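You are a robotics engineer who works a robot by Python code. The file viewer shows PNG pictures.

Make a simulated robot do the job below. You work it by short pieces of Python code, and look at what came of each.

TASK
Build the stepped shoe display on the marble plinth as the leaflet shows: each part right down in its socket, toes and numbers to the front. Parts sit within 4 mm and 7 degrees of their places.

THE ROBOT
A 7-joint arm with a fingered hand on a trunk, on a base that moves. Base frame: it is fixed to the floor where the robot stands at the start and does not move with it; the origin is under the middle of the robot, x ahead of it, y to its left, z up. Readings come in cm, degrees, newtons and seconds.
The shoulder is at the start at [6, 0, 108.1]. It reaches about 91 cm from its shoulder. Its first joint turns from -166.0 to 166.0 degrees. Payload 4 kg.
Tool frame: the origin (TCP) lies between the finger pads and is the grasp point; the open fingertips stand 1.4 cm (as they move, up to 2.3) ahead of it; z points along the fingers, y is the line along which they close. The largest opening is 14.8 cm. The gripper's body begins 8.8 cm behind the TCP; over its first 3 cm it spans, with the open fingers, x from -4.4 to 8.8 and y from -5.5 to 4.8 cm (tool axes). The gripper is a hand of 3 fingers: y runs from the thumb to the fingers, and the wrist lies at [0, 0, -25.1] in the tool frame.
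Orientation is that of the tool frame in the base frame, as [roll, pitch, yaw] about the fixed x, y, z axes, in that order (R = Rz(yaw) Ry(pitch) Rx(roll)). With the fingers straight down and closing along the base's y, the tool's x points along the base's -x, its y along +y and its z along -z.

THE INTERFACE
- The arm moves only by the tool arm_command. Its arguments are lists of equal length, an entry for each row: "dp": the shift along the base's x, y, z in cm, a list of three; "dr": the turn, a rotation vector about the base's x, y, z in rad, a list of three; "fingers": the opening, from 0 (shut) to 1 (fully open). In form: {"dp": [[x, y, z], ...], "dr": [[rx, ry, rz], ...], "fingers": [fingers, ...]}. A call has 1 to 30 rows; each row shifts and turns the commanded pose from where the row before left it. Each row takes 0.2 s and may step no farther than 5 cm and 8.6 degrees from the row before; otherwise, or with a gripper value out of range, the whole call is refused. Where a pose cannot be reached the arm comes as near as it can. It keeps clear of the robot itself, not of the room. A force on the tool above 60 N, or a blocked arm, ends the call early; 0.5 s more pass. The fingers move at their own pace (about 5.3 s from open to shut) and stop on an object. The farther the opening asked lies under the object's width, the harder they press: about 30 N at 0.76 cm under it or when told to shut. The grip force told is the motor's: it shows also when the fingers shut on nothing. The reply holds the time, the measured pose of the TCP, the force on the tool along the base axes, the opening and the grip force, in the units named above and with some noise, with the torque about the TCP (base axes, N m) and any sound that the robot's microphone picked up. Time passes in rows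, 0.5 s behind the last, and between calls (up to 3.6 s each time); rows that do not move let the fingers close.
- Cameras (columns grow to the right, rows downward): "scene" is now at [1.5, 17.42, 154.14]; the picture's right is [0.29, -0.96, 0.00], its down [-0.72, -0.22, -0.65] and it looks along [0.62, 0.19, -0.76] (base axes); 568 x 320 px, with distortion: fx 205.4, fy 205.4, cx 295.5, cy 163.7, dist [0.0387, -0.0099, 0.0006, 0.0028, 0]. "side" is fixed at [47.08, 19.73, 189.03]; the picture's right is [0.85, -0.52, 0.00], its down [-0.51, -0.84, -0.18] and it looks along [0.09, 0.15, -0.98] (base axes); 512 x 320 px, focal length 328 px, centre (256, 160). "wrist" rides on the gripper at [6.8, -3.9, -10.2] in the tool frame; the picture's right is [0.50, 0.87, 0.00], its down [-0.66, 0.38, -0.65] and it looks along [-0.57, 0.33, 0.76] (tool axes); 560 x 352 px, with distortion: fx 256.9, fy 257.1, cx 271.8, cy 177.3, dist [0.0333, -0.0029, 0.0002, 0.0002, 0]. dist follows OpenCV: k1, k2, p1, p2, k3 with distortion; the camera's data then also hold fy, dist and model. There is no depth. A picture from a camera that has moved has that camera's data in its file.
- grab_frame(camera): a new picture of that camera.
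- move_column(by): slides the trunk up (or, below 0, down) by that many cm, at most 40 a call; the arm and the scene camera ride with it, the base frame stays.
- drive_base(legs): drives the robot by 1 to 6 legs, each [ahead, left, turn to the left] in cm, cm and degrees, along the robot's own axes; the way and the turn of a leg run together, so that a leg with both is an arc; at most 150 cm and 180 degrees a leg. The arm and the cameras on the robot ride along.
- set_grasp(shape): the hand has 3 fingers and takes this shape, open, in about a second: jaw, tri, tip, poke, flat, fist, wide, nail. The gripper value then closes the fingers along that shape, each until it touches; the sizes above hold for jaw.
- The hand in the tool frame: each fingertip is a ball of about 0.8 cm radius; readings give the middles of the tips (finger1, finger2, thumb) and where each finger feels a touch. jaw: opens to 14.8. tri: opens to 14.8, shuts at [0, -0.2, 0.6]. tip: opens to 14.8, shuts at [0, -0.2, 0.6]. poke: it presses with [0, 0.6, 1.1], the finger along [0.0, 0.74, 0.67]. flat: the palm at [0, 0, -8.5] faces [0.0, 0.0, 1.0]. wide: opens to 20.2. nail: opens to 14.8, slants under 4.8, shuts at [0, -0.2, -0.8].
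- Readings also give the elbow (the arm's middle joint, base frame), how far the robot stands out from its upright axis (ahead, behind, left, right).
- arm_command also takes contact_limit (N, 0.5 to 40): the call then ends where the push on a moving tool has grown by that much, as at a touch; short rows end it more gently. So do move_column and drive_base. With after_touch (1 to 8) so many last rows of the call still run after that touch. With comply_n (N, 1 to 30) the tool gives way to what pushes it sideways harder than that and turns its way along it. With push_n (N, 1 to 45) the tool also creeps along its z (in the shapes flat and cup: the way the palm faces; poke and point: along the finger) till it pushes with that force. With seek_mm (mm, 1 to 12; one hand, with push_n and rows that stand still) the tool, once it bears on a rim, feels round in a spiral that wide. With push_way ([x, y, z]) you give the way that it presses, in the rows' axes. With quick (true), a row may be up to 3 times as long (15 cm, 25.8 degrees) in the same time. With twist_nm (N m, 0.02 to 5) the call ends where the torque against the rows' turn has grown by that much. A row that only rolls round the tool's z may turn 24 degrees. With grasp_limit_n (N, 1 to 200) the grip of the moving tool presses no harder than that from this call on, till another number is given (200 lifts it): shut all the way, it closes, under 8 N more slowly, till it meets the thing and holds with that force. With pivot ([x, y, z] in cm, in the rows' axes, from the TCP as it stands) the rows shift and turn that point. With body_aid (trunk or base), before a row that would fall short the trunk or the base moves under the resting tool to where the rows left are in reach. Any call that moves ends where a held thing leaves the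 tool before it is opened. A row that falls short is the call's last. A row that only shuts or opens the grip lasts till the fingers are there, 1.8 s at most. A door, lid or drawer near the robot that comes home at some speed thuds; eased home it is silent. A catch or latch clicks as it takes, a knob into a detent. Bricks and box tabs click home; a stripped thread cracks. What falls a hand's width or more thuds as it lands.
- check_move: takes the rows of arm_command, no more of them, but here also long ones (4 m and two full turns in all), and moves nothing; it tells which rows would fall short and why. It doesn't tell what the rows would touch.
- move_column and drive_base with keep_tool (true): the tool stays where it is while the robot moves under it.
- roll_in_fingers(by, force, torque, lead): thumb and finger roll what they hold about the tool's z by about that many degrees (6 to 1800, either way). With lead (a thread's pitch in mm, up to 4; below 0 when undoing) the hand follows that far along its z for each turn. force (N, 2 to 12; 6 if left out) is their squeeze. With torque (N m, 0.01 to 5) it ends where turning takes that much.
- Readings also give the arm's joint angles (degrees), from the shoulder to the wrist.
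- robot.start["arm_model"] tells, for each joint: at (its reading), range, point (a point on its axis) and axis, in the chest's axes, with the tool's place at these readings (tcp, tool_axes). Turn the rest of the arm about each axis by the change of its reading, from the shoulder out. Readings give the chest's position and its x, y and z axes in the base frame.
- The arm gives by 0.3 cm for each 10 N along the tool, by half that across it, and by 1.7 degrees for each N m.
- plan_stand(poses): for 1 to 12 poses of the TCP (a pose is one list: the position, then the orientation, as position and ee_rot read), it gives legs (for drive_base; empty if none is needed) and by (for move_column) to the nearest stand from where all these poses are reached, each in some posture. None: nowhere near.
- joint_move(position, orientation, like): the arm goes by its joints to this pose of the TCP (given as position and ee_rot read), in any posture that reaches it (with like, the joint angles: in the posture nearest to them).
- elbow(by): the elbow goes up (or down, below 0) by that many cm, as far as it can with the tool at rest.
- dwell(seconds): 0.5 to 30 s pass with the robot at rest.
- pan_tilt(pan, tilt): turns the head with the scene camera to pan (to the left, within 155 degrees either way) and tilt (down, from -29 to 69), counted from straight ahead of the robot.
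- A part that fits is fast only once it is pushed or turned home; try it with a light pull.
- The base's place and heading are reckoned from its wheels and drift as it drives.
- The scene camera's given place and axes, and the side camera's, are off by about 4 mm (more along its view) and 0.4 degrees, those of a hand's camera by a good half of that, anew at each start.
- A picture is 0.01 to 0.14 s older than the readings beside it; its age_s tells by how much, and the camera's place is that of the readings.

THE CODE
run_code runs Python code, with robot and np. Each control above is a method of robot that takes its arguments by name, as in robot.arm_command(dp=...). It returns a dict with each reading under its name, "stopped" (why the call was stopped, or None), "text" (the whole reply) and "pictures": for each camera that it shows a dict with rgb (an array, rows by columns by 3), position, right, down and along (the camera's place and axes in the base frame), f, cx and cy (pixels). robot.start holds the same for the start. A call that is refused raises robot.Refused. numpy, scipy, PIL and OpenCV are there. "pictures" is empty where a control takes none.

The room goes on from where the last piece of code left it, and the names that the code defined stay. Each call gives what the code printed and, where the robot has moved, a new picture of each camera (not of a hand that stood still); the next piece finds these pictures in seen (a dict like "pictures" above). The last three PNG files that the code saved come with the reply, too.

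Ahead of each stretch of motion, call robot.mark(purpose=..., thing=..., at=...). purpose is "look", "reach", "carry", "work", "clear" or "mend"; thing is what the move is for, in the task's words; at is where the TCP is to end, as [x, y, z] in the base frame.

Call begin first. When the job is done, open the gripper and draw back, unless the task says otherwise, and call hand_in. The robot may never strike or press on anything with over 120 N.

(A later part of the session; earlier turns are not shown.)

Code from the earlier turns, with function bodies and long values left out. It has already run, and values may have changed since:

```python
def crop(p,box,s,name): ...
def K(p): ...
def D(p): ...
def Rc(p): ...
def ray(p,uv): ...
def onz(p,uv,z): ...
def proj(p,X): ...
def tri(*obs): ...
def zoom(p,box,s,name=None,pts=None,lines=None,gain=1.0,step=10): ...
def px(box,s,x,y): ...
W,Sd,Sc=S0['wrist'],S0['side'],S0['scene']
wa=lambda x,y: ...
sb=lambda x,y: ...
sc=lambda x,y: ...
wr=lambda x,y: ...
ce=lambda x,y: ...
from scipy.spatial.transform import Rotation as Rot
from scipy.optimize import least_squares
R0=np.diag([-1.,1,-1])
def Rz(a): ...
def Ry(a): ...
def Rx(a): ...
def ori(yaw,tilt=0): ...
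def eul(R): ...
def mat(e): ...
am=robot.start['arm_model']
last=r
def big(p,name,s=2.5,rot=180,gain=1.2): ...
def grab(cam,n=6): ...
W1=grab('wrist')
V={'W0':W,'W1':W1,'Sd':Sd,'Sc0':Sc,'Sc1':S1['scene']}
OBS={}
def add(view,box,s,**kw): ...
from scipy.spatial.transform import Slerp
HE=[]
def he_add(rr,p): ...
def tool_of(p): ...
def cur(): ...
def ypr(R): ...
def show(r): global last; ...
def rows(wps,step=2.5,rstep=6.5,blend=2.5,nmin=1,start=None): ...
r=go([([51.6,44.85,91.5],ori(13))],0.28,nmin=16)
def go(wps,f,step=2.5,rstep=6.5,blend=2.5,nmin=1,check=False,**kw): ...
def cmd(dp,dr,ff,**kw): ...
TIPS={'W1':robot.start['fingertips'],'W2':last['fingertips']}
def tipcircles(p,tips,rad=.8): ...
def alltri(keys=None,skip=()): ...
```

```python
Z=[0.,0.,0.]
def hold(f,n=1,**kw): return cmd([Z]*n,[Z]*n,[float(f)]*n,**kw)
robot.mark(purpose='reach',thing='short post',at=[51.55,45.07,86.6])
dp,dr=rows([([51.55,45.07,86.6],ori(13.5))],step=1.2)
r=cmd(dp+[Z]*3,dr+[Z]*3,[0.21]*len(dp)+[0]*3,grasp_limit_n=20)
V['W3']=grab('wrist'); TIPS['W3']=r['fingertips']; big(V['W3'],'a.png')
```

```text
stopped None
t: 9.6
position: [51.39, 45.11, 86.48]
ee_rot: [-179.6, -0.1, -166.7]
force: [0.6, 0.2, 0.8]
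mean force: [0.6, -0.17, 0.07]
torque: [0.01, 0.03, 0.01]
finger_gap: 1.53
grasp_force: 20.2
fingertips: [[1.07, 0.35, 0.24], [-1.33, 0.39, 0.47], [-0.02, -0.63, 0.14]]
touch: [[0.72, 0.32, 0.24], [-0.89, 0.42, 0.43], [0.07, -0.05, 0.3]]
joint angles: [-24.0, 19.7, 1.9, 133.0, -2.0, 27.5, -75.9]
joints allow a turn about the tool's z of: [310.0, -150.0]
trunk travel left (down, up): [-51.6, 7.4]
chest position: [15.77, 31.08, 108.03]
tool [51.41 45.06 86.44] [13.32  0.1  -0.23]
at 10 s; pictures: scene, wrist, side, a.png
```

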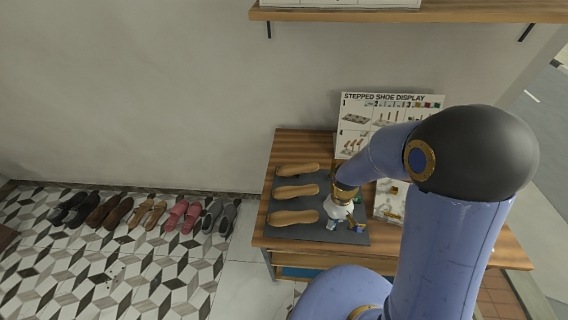

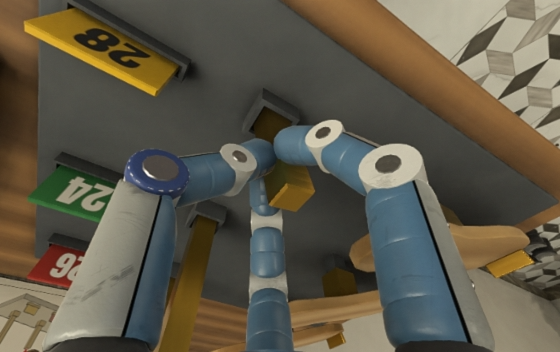

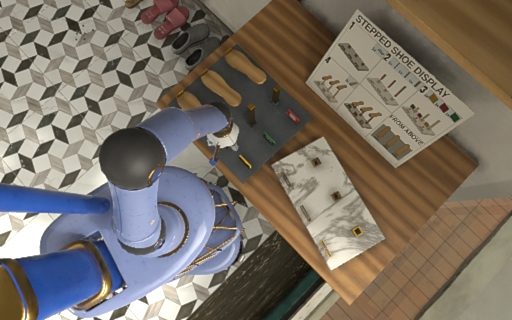

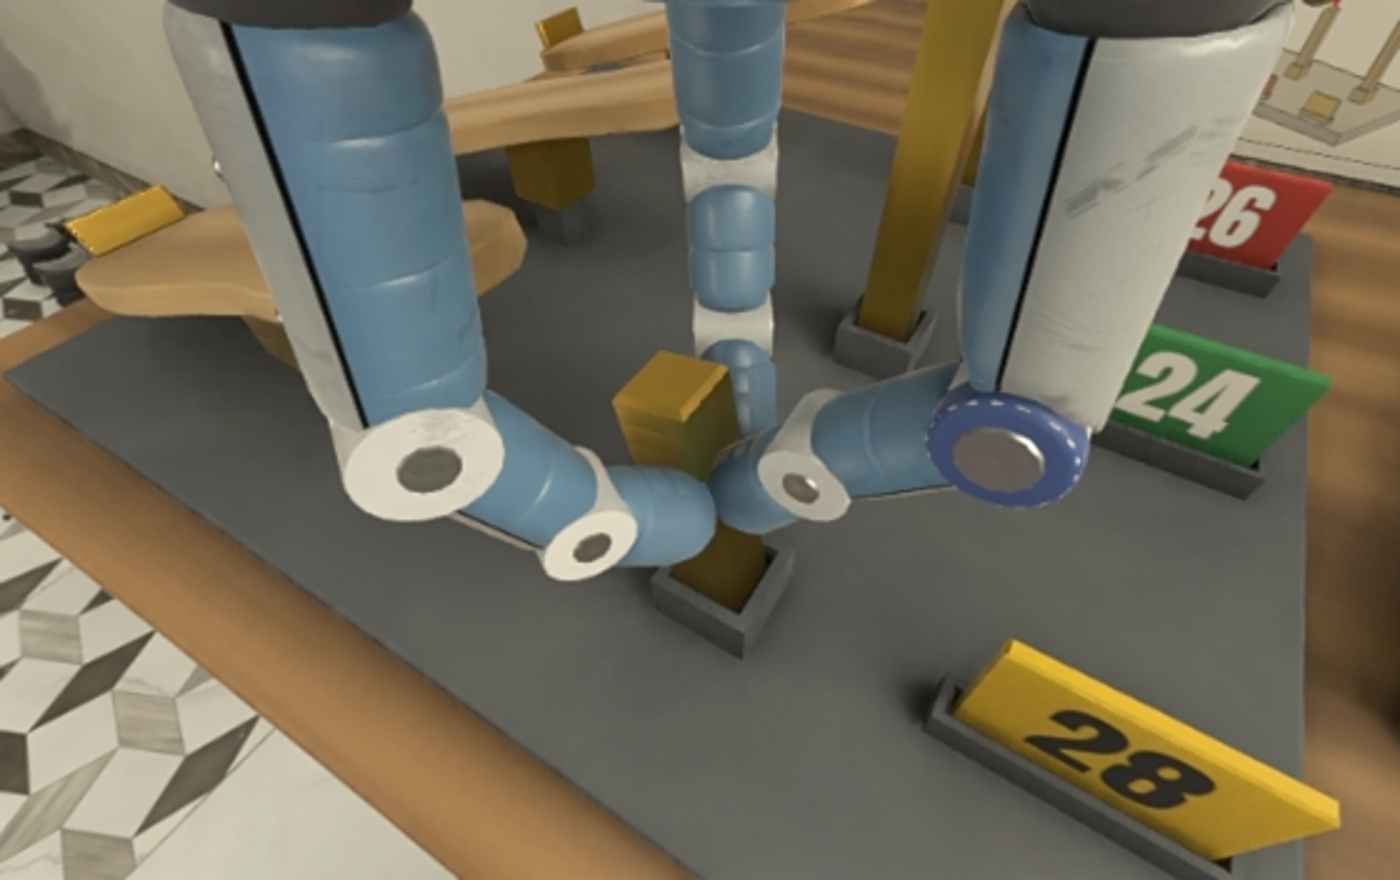

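```python
def box_edges(c,R,h):
    c=np.array(c,float);h=np.array(h,float);L=[]
    for a in range(3):
        b,d=[k for k in range(3) if k!=a]
        for s1 in(-1,1):
            for s2 in(-1,1):
                u=np.zeros(3);u[b]=s1;u[d]=s2;v=u.copy();u[a]=-1;v[a]=1
                L.append([c+R@(h*(u+(v-u)*t)) for t in np.linspace(0,1,6)])
    return L
t,R=tool_of(V['W3'])
zoom(V['W3'],(210,75,350,225),8,'a.png',gain=1.7,lines=tipcircles(V['W3'],TIPS['W3'])+box_edges([51.64,44.83,84.4],Rz(14),[.8,.8,3.5]),pts=[t+R@np.array(x) for x in last['touch']])
zoom(V['W3'],(210,75,350,225),8,'b.png',gain=1.7)
```

```text
at 10 s; pictures: a.png, b.png
```

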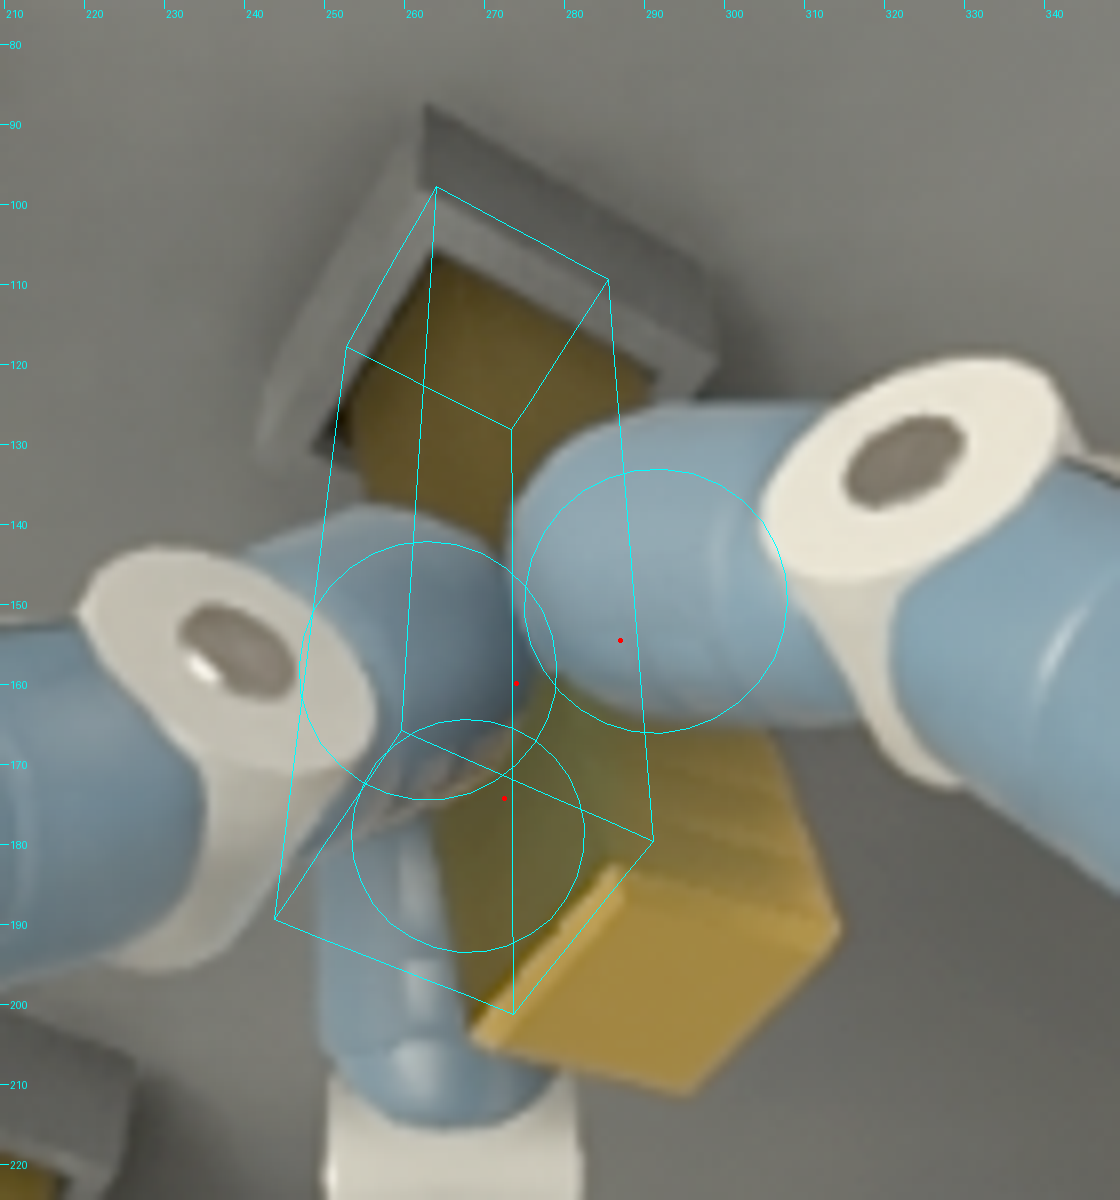

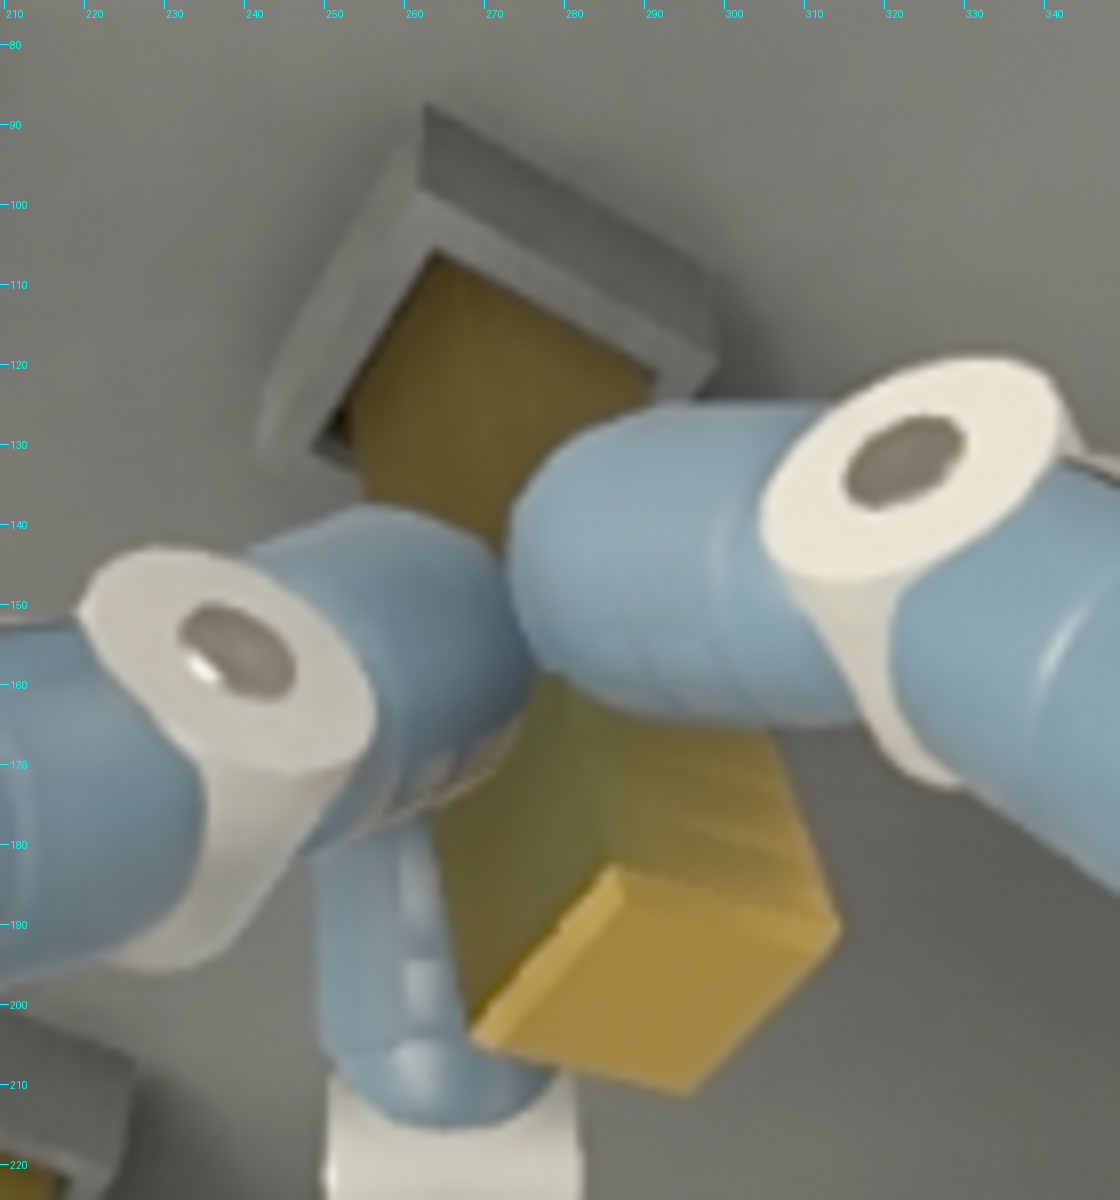

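```python
def seg_res(p,A,B,uv):
    o,d=ray(p,uv); nn=np.cross(A-o,B-o); nn/=np.linalg.norm(nn); return float(nn@d)*p['f']
CN={'fr':(-1,-1),'fl':(-1,1),'bl':(1,1),'br':(1,-1)}
def fitpost(p,box,s,top,edges,x0,L=7,bot={},w=.8,prior=None):
    def f(x):
        R=Rot.from_euler('ZYX',x[3:],degrees=True).as_matrix(); e=[]
        C=lambda k,z,ww=w:x[:3]+R@np.array([CN[k][0]*ww,CN[k][1]*ww,z])
        for k,q in top.items(): e+=list(proj(p,C(k,-.03))[0]-px(box,s,*q))
        for k,q in bot.items(): e+=list(proj(p,C(k,-L+.03))[0]-px(box,s,*q))
        for k,qs in edges.items():
            for q in qs: e.append(seg_res(p,C(k,0),C(k,-L),px(box,s,*q)))
        if prior: e+=list(prior(x,R))
        return e
    o=least_squares(f,x0); sd=np.sqrt(np.diag(np.linalg.pinv(o.jac.T@o.jac)))*.4
    print('fit',o.x,'sd',sd,'res',o.fun); return o.x
x=fitpost(V['W3'],(210,75),8,dict(fr=(613,866),fl=(842,928),bl=(690,1097),br=(468,1042)),dict(fl=[(772,735)],br=[(432,830),(358,470)]),np.array([51.5,46,87.9,14,0,-10.]))
R=Rot.from_euler('ZYX',x[3:],degrees=True).as_matrix(); print('bottom',x[:3]-7*R[:,2])
```

```text
fit [ 51.29  46.05  88.2   13.79  -0.27 -10.68] sd [0.04 0.05 0.07 0.56 0.71 0.53] res [-0.05 -0.22  0.14  0.39  0.19 -0.32  0.16  0.04  0.19  0.43 -0.15]
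bottom [51.63 44.8  81.32]
at 10 s; pictures: none, as the robot has not moved
```

```python
tgt=np.array([51.64,44.83,86.6])+Rz(13.8)@np.array([-0.03,-0.55,0])
robot.mark(purpose='mend',thing='short post',at=tgt.tolist())
dp,dr=rows([(tgt,ori(13.8))],step=0.3,blend=1)
r=cmd(dp+[Z]*5,dr+[Z]*5,[0]+[0.19]*(len(dp)+1)+[0]*3,grasp_limit_n=15)
V['W4']=grab('wrist'); TIPS['W4']=r['fingertips']
zoom(V['W4'],(210,75,350,225),8,'b.png',gain=1.7)
```

```text
stopped None
t: 12.9
position: [51.82, 44.34, 86.63]
ee_rot: [-179.7, 0.1, -165.9]
force: [0.0, 0.1, -0.2]
mean force: [-0.08, 0.0, 0.05]
torque: [0.02, -0.02, 0.0]
finger_gap: 0.86
grasp_force: 14.9
fingertips: [[1.42, 0.74, 0.52], [-1.18, 0.54, 0.48], [0.04, -0.46, 0.3]]
touch: [[0.9, 0.67, 0.45], [-0.67, 0.63, 0.46], [-0.03, 0.03, 0.45]]
joint angles: [-22.4, 19.4, 2.1, 133.1, -2.0, 27.4, -78.1]
joints allow a turn about the tool's z of: [310.0, -150.0]
trunk travel left (down, up): [-51.6, 7.4]
chest position: [15.77, 31.08, 108.03]
tool [51.88 44.44 86.68] [14.09 -0.17 -0.23]
at 13 s; pictures: scene, wrist, side, b.png
```

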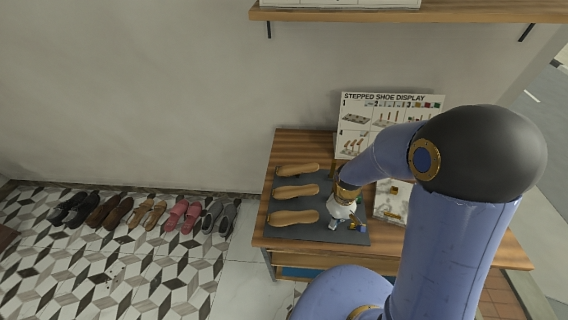

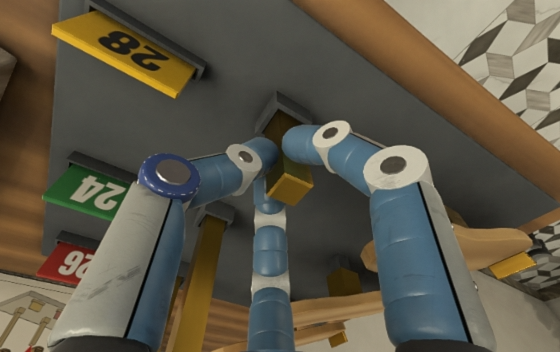

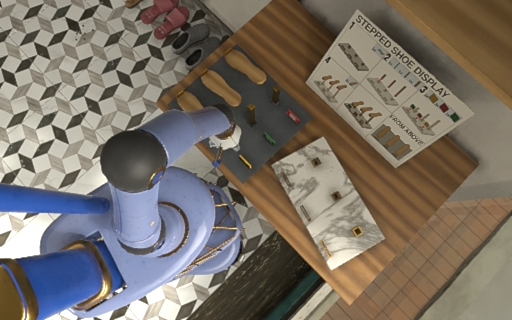

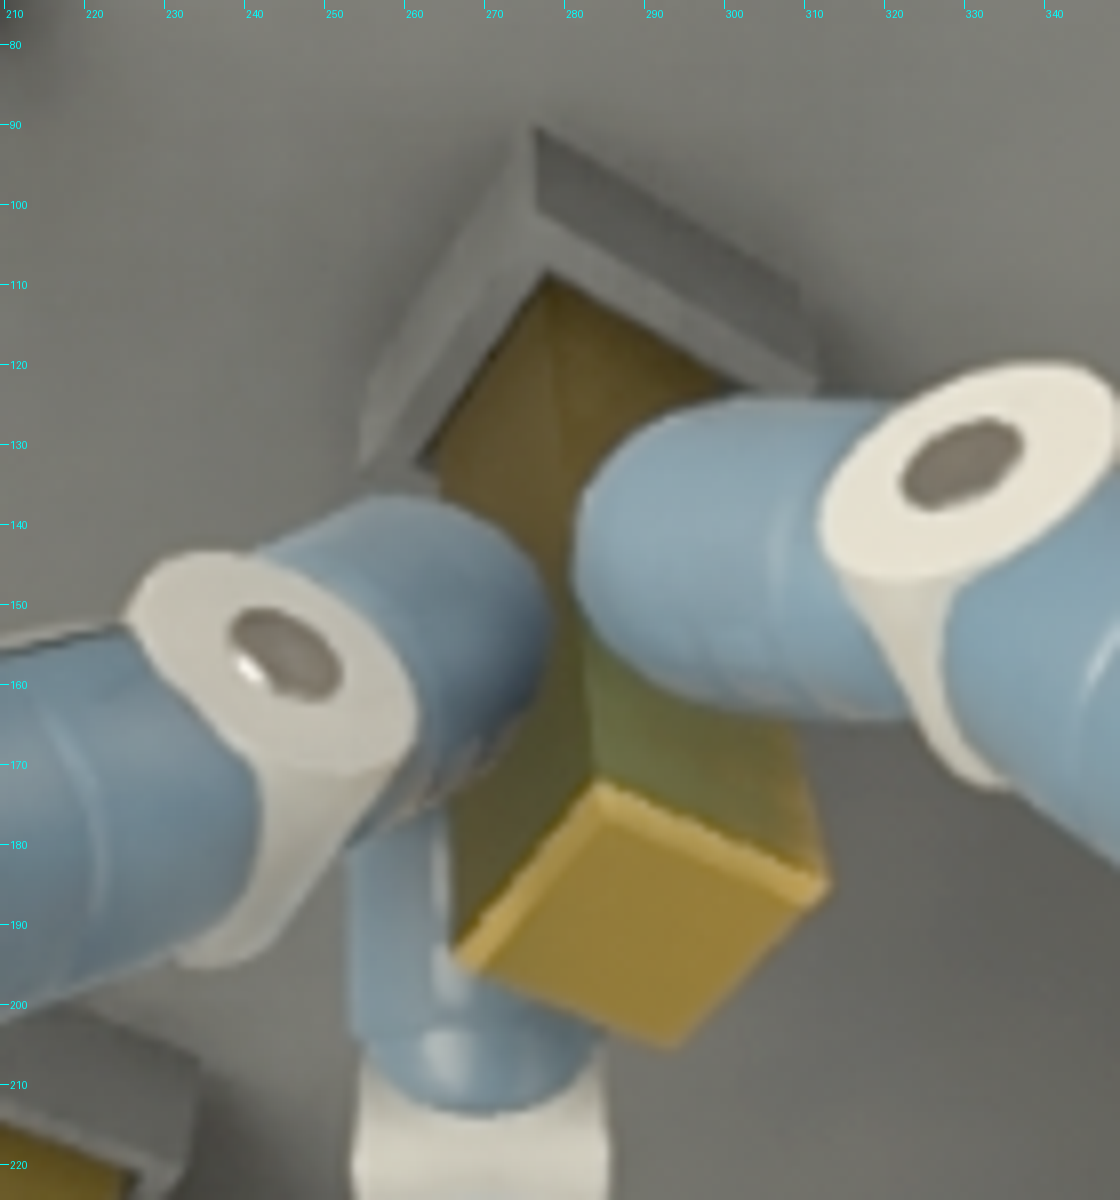

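```python
def Rzyx(a): return Rot.from_euler('ZYX',a,degrees=True).as_matrix()
x=fitpost(V['W4'],(210,75),8,dict(fr=(599,781),fl=(832,882),bl=(674,1050),br=(449,959)),dict(fl=[(796,735)],br=[(446,830),(437,485)],fr=[(548,300),(560,440),(585,670)]),np.array([51.5,45,87.9,14,0,-2.]))
R=Rzyx(x[3:]); print('bottom',x[:3]-7*R[:,2])
t,Rt=tool_of(V['W4']); print('top in tool',Rt.T@(x[:3]-t),'bot',Rt.T@(x[:3]-7*R[:,2]-t))
add('W4',(210,75),8,hs_fr=(534,125));add('W3',(210,75),8,hs_fr=(424,102))
alltri(('hs',)); print(np.array([h[0] for h in HE]))
```

```text
fit [51.63 45.17 88.22 12.84 -0.43 -2.49] sd [0.04 0.05 0.07 0.45 0.78 0.55] res [-0.15 -0.17 -0.06  0.29 -0.08 -0.16  0.04  0.08 -0.2  -0.03 -0.1   0.29 -0.1  -0.11]
bottom [51.74 44.89 81.22]
top in tool [ 0.07  0.77 -1.54] bot [0.04 0.49 5.46]
hs_fr [50.58 43.28 81.33] {'W2': [1.3, 0.9], 'W1': [-0.2, -0.2], 'W4': [-0.9, -2.4], 'W3': [-0.5, 1.7]}
hs_fl [50.1  45.88 82.45] {'W2': [0.6, -0.5], 'W1': [-0.3, 0.5]}
[[  6.84  -4.06 -10.07]
 [  6.83  -4.1  -10.15]
 [  6.81  -3.95 -10.29]
 [  6.82  -4.15 -10.1 ]
 [  6.73  -3.98 -10.2 ]]
at 13 s; pictures: none, as the robot has not moved
```

```python
def fk(q):
    Rr=np.eye(3);tt=np.zeros(3)
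    for qi,a,p,ax in zip(q,am['at'],am['point'],am['axis']):
        ax=np.array(ax)/np.linalg.norm(ax);Ri=Rot.from_rotvec(ax*np.radians(qi-a)).as_matrix();p=np.array(p)
        tt=tt+Rr@(p-Ri@p);Rr=Rr@Ri
    return Rr@np.array(am['tcp'])+tt,Rr@np.array(am['tool_axes']).T
Q={'W1':[-29.0,-0.6,4.1,114.1,0.0,66.5,-56.9],'W2':[-23.2,11.9,2.0,131.2,-0.3,37.0,-77.7],'W3':[-24.0,19.7,1.9,133.0,-2.0,27.5,-75.9],'W4':last['joint angles']}
print(last['joint angles'],last['chest axes'],last['chest position'],last['robot x, y, heading'])
CA=np.array(last['chest axes']).T;CP=np.array(last['chest position'])
for k,q in Q.items():
    t,R=fk(q);t=CP+CA@t;R=CA@R; t2,R2=tool_of(V[k]); print(k,t,ypr(R),t2,ypr(R2))
zoom(V['W3'],(15,0,200,110),7,'a.png',gain=1.5);zoom(V['W4'],(35,0,220,110),7,'b.png',gain=1.5)
```

```text
[-22.4, 19.4, 2.1, 133.1, -2.0, 27.4, -78.1] [[1.0, -0.0033, -0.0001], [0.0033, 1.0, -0.0001], [0.0001, 0.0001, 1.0]] [15.77, 31.08, 108.03] [15.48, 31.09, -0.2]
W1 [ 50.66  49.75 107.12] [-0.18 -0.02 -0.03] [ 50.75  49.76 107.1 ] [-0.22  0.01 -0.02]
W2 [51.5  44.94 91.49] [12.91  0.14  0.21] [51.55 44.75 91.67] [12.88  0.09  0.23]
W3 [51.4  45.07 86.37] [13.28  0.11 -0.31] [51.39 45.04 86.43] [13.32  0.12 -0.25]
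W4 [51.79 44.38 86.52] [14.07 -0.17 -0.19] [51.88 44.44 86.68] [14.09 -0.17 -0.23]
at 13 s; pictures: a.png, b.png
```

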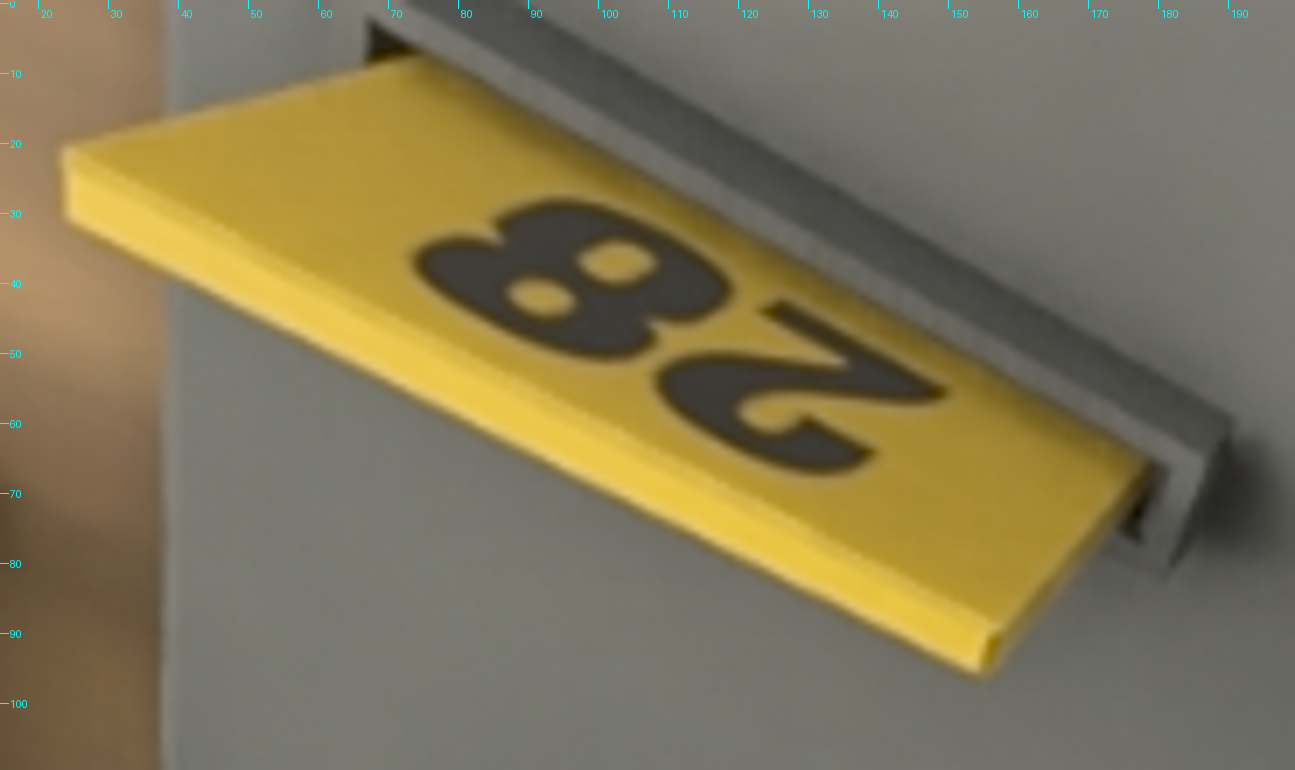

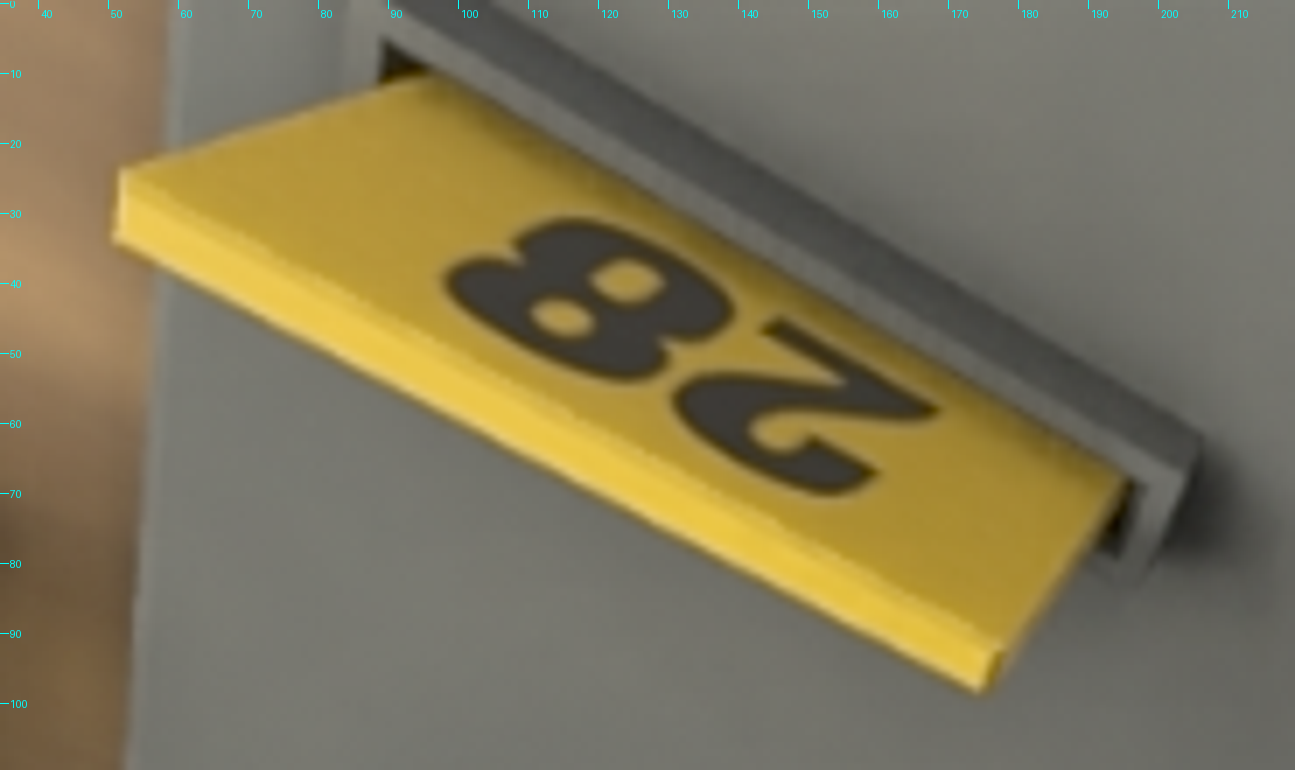

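```python
def fkw(r):
    t,R=fk(r['joint angles']);CA=np.array(r['chest axes']).T
    return np.array(r['chest position'])+CA@t,Rot.from_matrix(CA@R).as_matrix()
RAW={k:dict(V[k]) for k in ['W0','W1','W2','W3','W4']}
TP={k:fkw({'joint angles':q,'chest axes':last['chest axes'],'chest position':last['chest position']}) for k,q in Q.items()}
TP['W0']=fkw(robot.start)
HE2=[(TP[k][1].T@(RAW[k]['position']-TP[k][0]),Rc(RAW[k])@TP[k][1]) for k in RAW]
print(np.array([h[0] for h in HE2]),np.mean([h[0] for h in HE2],0))
CR=Rot.from_matrix(np.array([h[1] for h in HE2])).mean().as_matrix(); CT=np.array([6.8,-3.93,-10.2])
print(np.round(CR,4).tolist(),[np.degrees(Rot.from_matrix(h[1]@CR.T).as_rotvec()) for h in HE2])
def setview(k):
    t,R=TP[k];p=dict(RAW[k]);p['position']=t+R@CT;p['right'],p['down'],p['along']=CR@R.T;p['tool']=(t,R);V[k]=p
for k in RAW:setview(k)
def tool_of(p): return p['tool']
def cur(): return fkw(last)
def snap(k,n=6):
    RAW[k]=grab('wrist',n);TP[k]=cur();TIPS[k]=last['fingertips'];setview(k)
    t,R=TP[k];HE2.append((R.T@(RAW[k]['position']-t),Rc(RAW[k])@R));print('cam in tool',HE2[-1][0],np.degrees(Rot.from_matrix(HE2[-1][1]@CR.T).as_rotvec()));return V[k]
def cmd(dp,dr,ff,**kw):
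    p0,Ra=cur()
    r=robot.arm_command(dp=dp,dr=dr,fingers=ff,**kw); show(r)
    p,R=cur(); print('tool',p,ypr(R),'asked',p0+np.sum(dp,0)); return r
add('W3',(15,0),7,ye_bl=(988,680),ye_br=(65,218),ye_fr=(62,147),hyi_fr=(369,19),hyi_fl=(1171,462),n28a=(947,396),n28b=(541,297),n28c=(618,257))
add('W4',(35,0),7,ye_bl=(988,697),ye_br=(110,239),ye_fr=(119,170),hyi_fr=(383,39),hyi_fl=(1144,485),n28a=(941,412),n28b=(563,318),n28c=(635,276))
add('W2',(40,0),7,hyi_fl=(1142,301),n28a=(980,243),n28b=(709,158),n28c=(757,133))
alltri(('sh','h','ye','n28','ta','gr','s1','t1','pl'))
```

```text
[[  6.8   -3.88 -10.16]
 [  6.71  -4.04 -10.14]
 [  6.81  -4.24 -10.34]
 [  6.82  -4.09 -10.21]
 [  6.7   -4.01 -10.33]] [  6.77  -4.05 -10.24]
[[0.4997, 0.8662, 0.0009], [-0.6551, 0.3785, -0.6539], [-0.5667, 0.3262, 0.7566]] [array([ 0.01,  0.05, -0.04]), array([-0.03, -0.01, -0.02]), array([ 0.04,  0.02, -0.  ]), array([ 0.01, -0.07,  0.01]), array([-0.02,  0.  ,  0.06])]
sh_fr [51.02 44.05 87.81] {'W1': [0.1, 0.2], 'W0': [0.7, -0.2], 'W2': [-2.1, 0.2]}
sh_fl [50.59 45.55 87.92] {'W1': [-0.2, 0.5], 'W0': [0.7, -0.1], 'W2': [-1.4, -0.5]}
sh_bl [52.17 45.91 87.92] {'W1': [-0.4, 0.4], 'W0': [0.7, -0.3], 'W2': [-1.3, 0.2]}
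sh_br [52.56 44.36 87.85] {'W1': [-0.3, 0.8], 'W0': [0.8, -0.2], 'W2': [-1.4, -0.6]}
gr_fr [64.61 36.42 85.1 ] {'W1': [-0.9, 0.8], 'W0': [0.5, -0.5]}
gr_bl [63.82 41.43 85.15] {'W1': [-0.5, 0.4], 'W0': [0.3, -0.3]}
ta_fr [61.79 46.3  97.9 ] {'W1': [-0.7, 0.7], 'W0': [0.3, -0.4]}
ta_fl [61.41 47.85 97.89] {'W1': [-0.6, 0.6], 'W0': [0.3, -0.4]}
pl_fl [60.26 31.28 82.42] {'W1': [-0.4, 0.3], 'W0': [0.2, -0.2]}
s1_br [74.05 23.   84.68] {'W1': [-0.6, 0.4], 'W0': [0.3, -0.3]}
s1_bl [74.27 25.39 84.54] {'W1': [-0.3, 0.2], 'W0': [0.1, -0.2]}
s1_fl [71.76 25.45 84.6 ] {'W1': [-0.6, 0.5], 'W0': [0.3, -0.4]}
t1_bl [62.41 27.58 83.34] {'W1': [-0.6, 0.4], 'W0': [0.3, -0.3]}
hs_fr [50.5  43.42 81.32] {'W2': [-0.3, -0.1], 'W1': [0.2, -0.3], 'W4': [-0.4, -0.3], 'W3': [0.2, 0.8]}
hs_fl [49.94 45.99 82.85] {'W2': [0.2, -0.2], 'W1': [-0.1, 0.1]}
ht_fr [61.33 45.78 81.03] {'W2': [-0.7, 0.4], 'W1': [-0.2, 0.3], 'W0': [0.4, -0.4]}
ht_fl [60.68 48.3  81.19] {'W2': [-0.6, 0.2], 'W1': [0.4, -0.2]}
ye_bl [53.07 39.2  85.14] {'W1': [0.6, 0.1], 'W2': [-0.9, 0.1], 'W0': [0.5, -0.5], 'W3': [-0.6, 1.0], 'W4': [-1.6, -0.1]}
hg_fr [64.29 36.03 80.97] {'W1': [0.4, 0.7], 'W2': [-1.9, -0.3], 'W0': [0.4, -0.4]}
hgi_fr [64.25 36.37 82.16] {'W1': [0.5, 0.0], 'W2': [-0.8, -0.1]}
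ye_br [54.32 34.23 84.87] {'W2': [-1.8, 0.6], 'W0': [0.6, -0.9], 'W3': [0.3, 1.9], 'W4': [-1.6, 0.3]}
ye_fr [53.71 34.27 85.09] {'W2': [-0.1, -0.5], 'W3': [1.3, 1.1], 'W4': [-1.0, -0.3]}
hyi_fr [53.13 34.38 82.91] {'W3': [0.0, 0.6], 'W4': [-0.0, -0.6]}
hyi_fl [52.33 39.29 82.25] {'W3': [0.0, 1.0], 'W4': [0.0, -0.8], 'W2': [-0.0, -0.1]}
n28a [52.73 37.94 82.82] {'W3': [0.7, 0.6], 'W4': [-0.7, -0.2], 'W2': [0.0, -0.4]}
n28b [53.13 36.14 84.38] {'W3': [0.9, 1.1], 'W4': [-0.4, -0.2], 'W2': [-0.3, -0.7]}
n28c [52.95 36.22 83.72] {'W3': [1.0, 1.1], 'W4': [-0.5, 0.1], 'W2': [-0.3, -0.9]}
at 13 s; pictures: none, as the robot has not moved
```

```python
x=fitpost(V['W4'],(210,75),8,dict(fr=(599,781),fl=(832,882),bl=(674,1050),br=(449,959)),dict(fl=[(796,735)],br=[(446,830),(437,485)],fr=[(548,300),(560,440),(585,670)]),np.array([51.5,45,87.9,14,0,-2.]))
def inhand(p,x,L):
    t,Rt=p['tool'];R=Rzyx(x[3:]); b=Rt.T@(x[:3]-L*R[:,2]-t);print('bottom world',x[:3]-L*R[:,2],'in tool',b); return b,Rt.T@R
def toolfor(G,pos,yaw):
    R=Rz(yaw)@G[1].T; return np.array(pos,float)-R@G[0],R
G=inhand(V['W4'],x,7)
p1,R1=toolfor(G,[72.95,24.25,86.0],-2.3);p0,Ra=cur();print(p1,ypr(R1))
robot.mark(purpose='carry',thing='short post',at=p1.tolist())
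r=go([(p0+[0,0,4],None,1.3),(p0+[0.5,-2,9],None,2.2),([60,32.5,96],R1),(p1+[0,0,3],R1),(p1,R1,1.5)],0,step=3)
snap('W5');big(V['W5'],'a.png');zoom(V['W5'],(210,70,350,220),8,'b.png',gain=1.3)
```

```text
fit [51.51 45.23 88.09 12.8  -0.43 -2.45] sd [0.04 0.05 0.07 0.45 0.78 0.55] res [-0.15 -0.17 -0.06  0.29 -0.08 -0.16  0.04  0.08 -0.2  -0.03 -0.1   0.29 -0.1  -0.11]
bottom world [51.63 44.95 81.1 ] in tool [0.03 0.61 5.42]
[72.99 23.43 91.39] [-1.02  0.21  2.26]
stopped None
t: 17.2
position: [73.17, 23.25, 91.28]
ee_rot: [177.6, -0.2, 179.2]
force: [0.7, 0.1, -1.4]
torque: [0.01, 0.01, -0.03]
finger_gap: 0.87
grasp_force: 14.9
fingertips: [[1.42, 0.74, 0.52], [-1.18, 0.54, 0.48], [-0.04, -0.22, 0.44]]
touch: [[0.89, 0.63, 0.57], [-0.74, 0.63, 0.52], [-0.01, 0.37, 0.37]]
joint angles: [4.2, 38.5, -7.8, 87.2, 8.8, 55.5, -104.8]
joints allow a turn about the tool's z of: [310.0, -110.0]
trunk travel left (down, up): [-51.6, 7.4]
chest position: [15.83, 31.0, 108.14]
tool [73.17 23.24 91.46] [-0.78  0.21  2.47] asked [72.99 23.43 91.39]
cam in tool [  6.69  -4.15 -10.04] [-0.06 -0.05 -0.02]
at 17 s; pictures: scene, wrist, side, a.png, b.png
```

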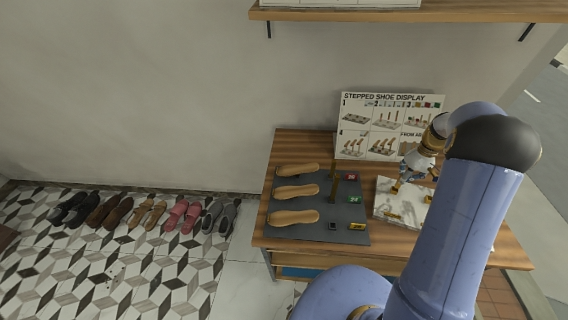

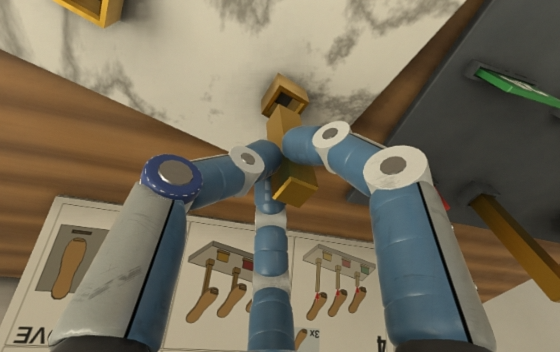

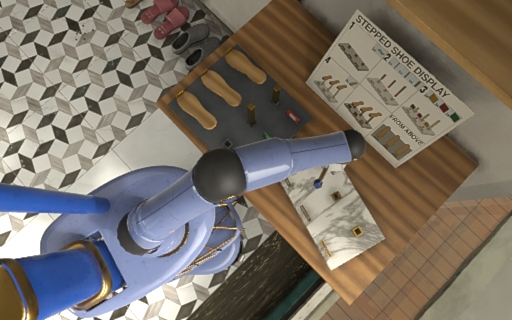

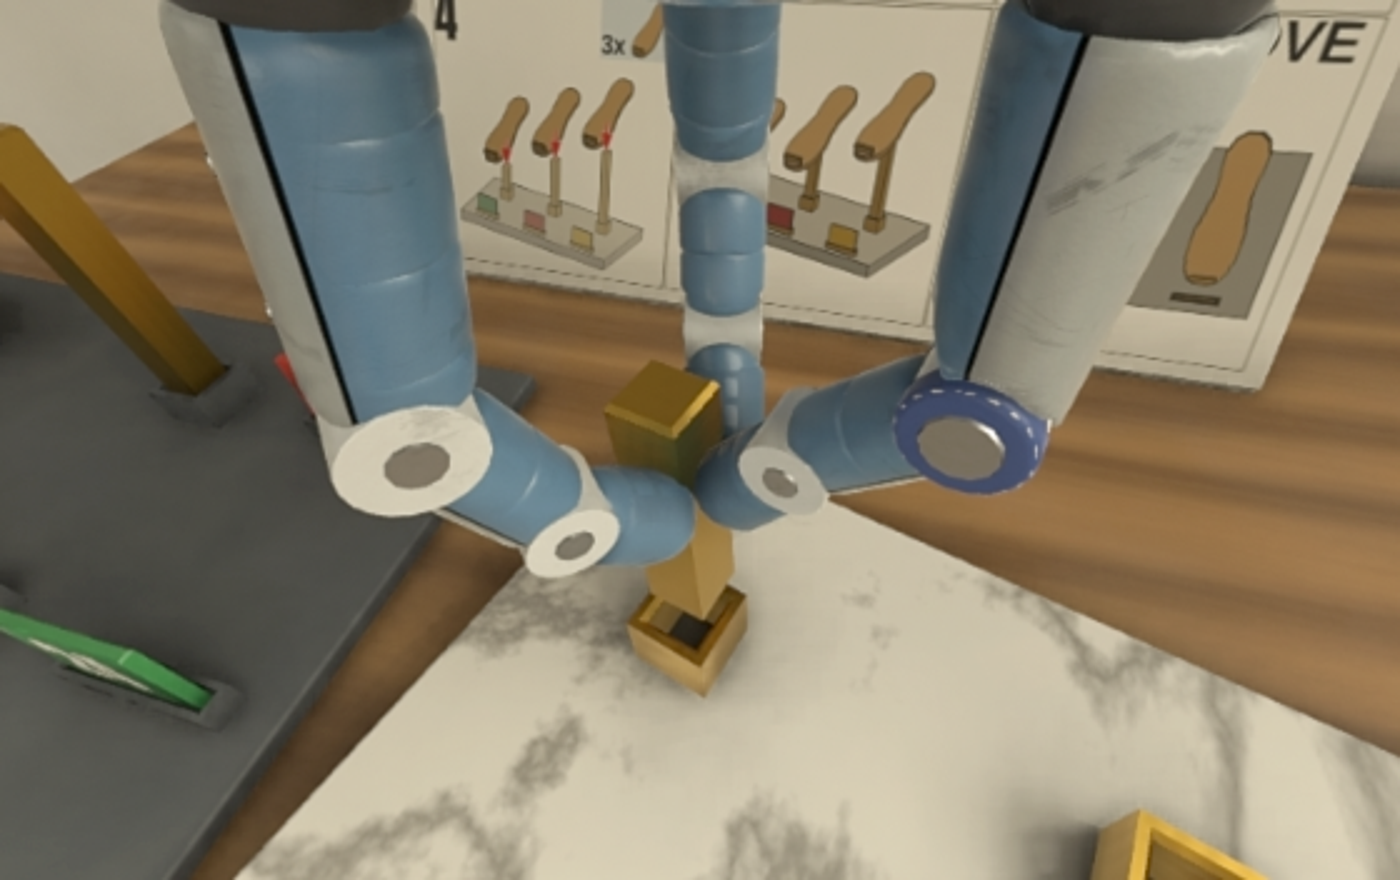

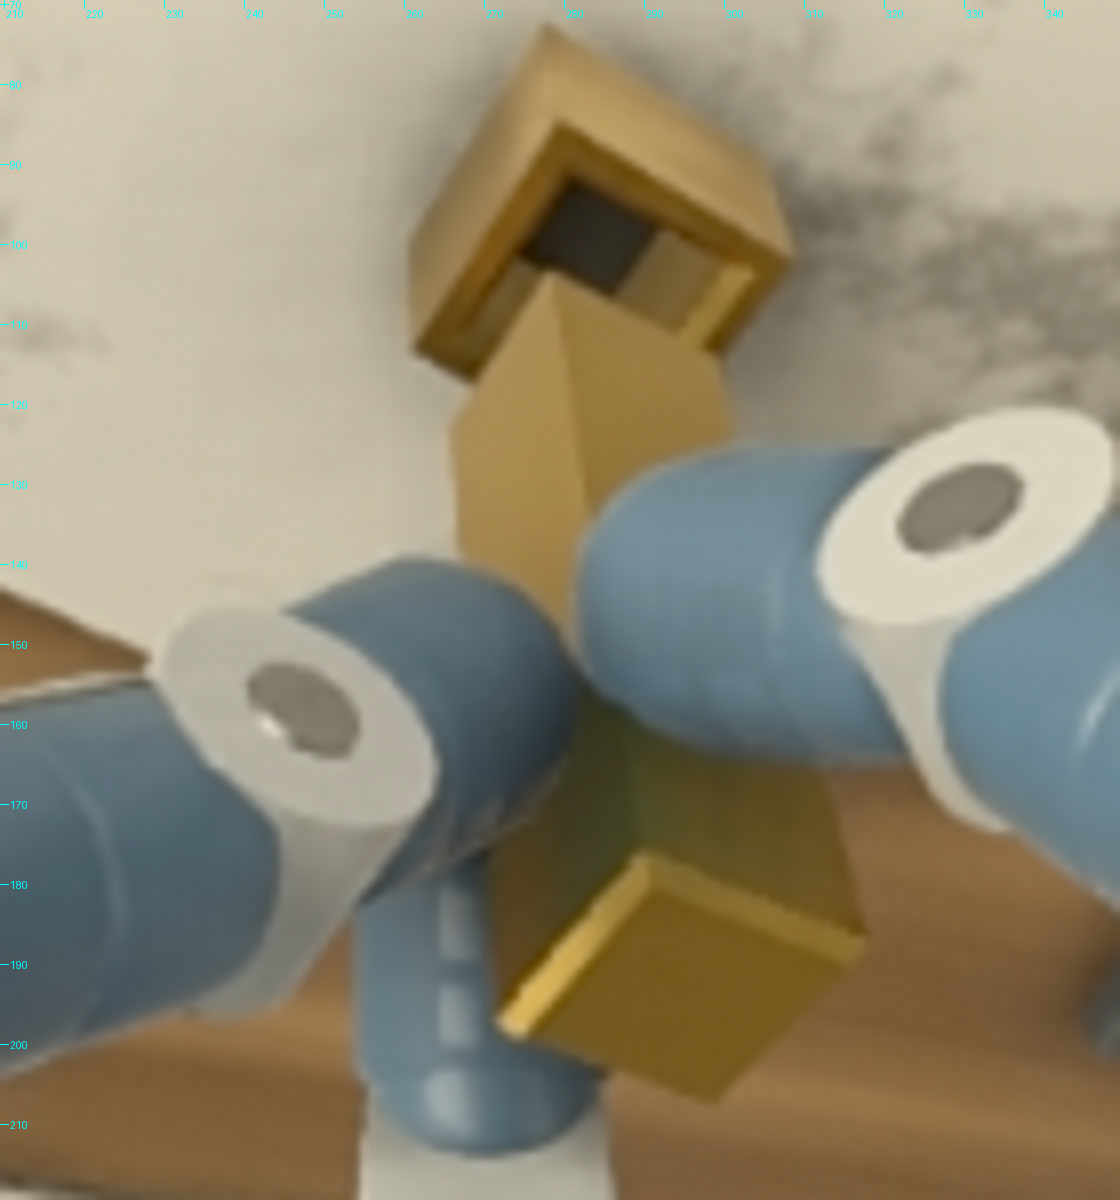

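```python
B=(210,70)
x=fitpost(V['W5'],B,8,dict(fr=(647,852),fl=(869,937),bl=(713,1105),br=(495,1022)),dict(fl=[(828,770),(735,430)],br=[(489,860),(458,550)],fr=[(590,500)]),np.array([73,24.3,93,-2,0,-2.]),bot=dict(fr=(552,270),br=(449,432),fl=(714,354)))
G=inhand(V['W5'],x,7)
add('W5',B,8,s1_fr=(560,120),s1_fl=(794,258),s1_br=(411,349),s1b_fr=(547,20))
add('W1',(0,0),9,s1b_fr=(158,699));add('W0',(95,120),7,s1b_fr=(751,707))
alltri(('s1',))
def fitsock(obs,x0,hx=None,hy=None,z=None,yaw=None,h=None):
    # x: cx,cy,ztop,yaw,hx,hy,height
    def f(x):
        e=[]
        for p,key,low,uv in obs:
            e+=list(proj(p,x[:3]+Rz(x[3])@np.array([CN[key][0]*x[4],CN[key][1]*x[5],-x[6]*low]))[0]-uv)
        for i,v,wt in((4,hx,300),(5,hy,300),(2,z,30),(3,yaw,5),(6,h,100)):
            e.append((x[i]-v)*wt if v is not None else (x[i]-x0[i])*.01)
        return e
    o=least_squares(f,x0);print('sock',o.x,'res',o.fun[:-5]);return o.x
def sobs(nm,views=None): return [(V[v],k.split('_')[1],k.startswith(nm+'b_'),uv) for k,o in OBS.items() if k.startswith((nm+'_',nm+'b_')) for v,uv in o.items() if views is None or v in views]
s=fitsock(sobs('s1'),np.array([73,24.2,84.6,-2.3,1.2,1.2,2.2]))
s=fitsock(sobs('s1',['W5']),s,z=84.6)
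s=fitsock(sobs('s1',['W5']),s,z=84.8)
```

```text
fit [73.23 24.44 92.99 -1.4  -0.14 -1.14] sd [0.04 0.04 0.06 0.44 0.22 0.2 ] res [-0.34 -0.59  0.35  0.63  0.44 -0.21  0.38  0.15 -0.19  0.1   0.34 -0.81 -0.07  0.5   0.36  0.25  0.45 -0.41  0.28]
bottom world [73.24 24.3  85.99] in tool [-0.07  0.82  5.51]
s1_fr [71.65 23.25 84.72] {'W1': [0.3, 0.9], 'W5': [0.0, -1.7]}
s1_br [74.08 23.06 84.72] {'W1': [-0.2, 0.9], 'W0': [0.5, -0.0], 'W5': [-0.8, -1.7]}
s1_bl [74.27 25.39 84.54] {'W1': [-0.3, 0.2], 'W0': [0.1, -0.2]}
s1_fl [71.74 25.55 84.71] {'W1': [-0.3, 1.0], 'W0': [0.7, 0.1], 'W5': [-1.3, -2.4]}
s1b_fr [71.66 23.16 82.58] {'W5': [-1.3, -1.5], 'W1': [-0.4, 0.8], 'W0': [0.7, -0.1]}
sock [72.92 24.38 84.77 -2.45  1.2   1.19  2.14] res [-0.14  1.19 -0.2  -1.21  0.15  1.33  0.78  0.27  0.18 -1.02 -0.44  0.8   0.64  0.67 -0.02  1.71  0.88  0.58 -0.65 -1.03 -0.36 -0.64  0.    1.31
  1.03  0.26]
sock [73.05 24.5  84.6  -2.61  1.23  1.22  2.21] res [ 0.07 -0.27  0.16  0.1  -0.1   0.16 -0.14  0.02]
sock [72.98 24.43 84.8  -2.61  1.21  1.21  2.19] res [ 0.07 -0.27  0.16  0.1  -0.1   0.16 -0.14  0.02]
at 17 s; pictures: none, as the robot has not moved
```

```python
pa,Ra=toolfor(G,[72.97,24.42,85.4],-2.5);pb,_=toolfor(G,[72.97,24.42,82.35],-2.5)
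robot.mark(purpose='carry',thing='short post',at=pb.tolist())
r=go([(pa,Ra,.3),(pb,Ra,.3)],0,blend=1,contact_limit=5)
snap('W6');zoom(V['W6'],(210,70,350,220),8,'b.png',gain=1.3)
```

```text
stopped None
t: 20.4
position: [72.8, 23.18, 87.84]
ee_rot: [176.4, -0.2, 177.6]
force: [2.1, -0.1, 3.5]
torque: [0.01, -0.01, -0.02]
finger_gap: 0.81
grasp_force: 14.5
fingertips: [[1.28, 0.61, 0.33], [-1.18, 0.54, 0.48], [0.0, -0.42, 0.38]]
touch: [[0.94, 0.65, 0.37], [-0.69, 0.62, 0.48], [0.04, 0.3, 0.54]]
joint angles: [5.5, 41.3, -6.7, 89.3, 10.3, 50.9, -105.1]
joints allow a turn about the tool's z of: [310.0, -110.0]
trunk travel left (down, up): [-51.6, 7.4]
chest position: [15.81, 31.01, 108.15]
tool [72.77 23.28 87.91] [-2.25  0.31  3.65] asked [72.89 23.25 87.8 ]
cam in tool [  6.66  -4.07 -10.03] [ 0.03  0.04 -0.  ]
at 20 s; pictures: scene, wrist, side, b.png
```

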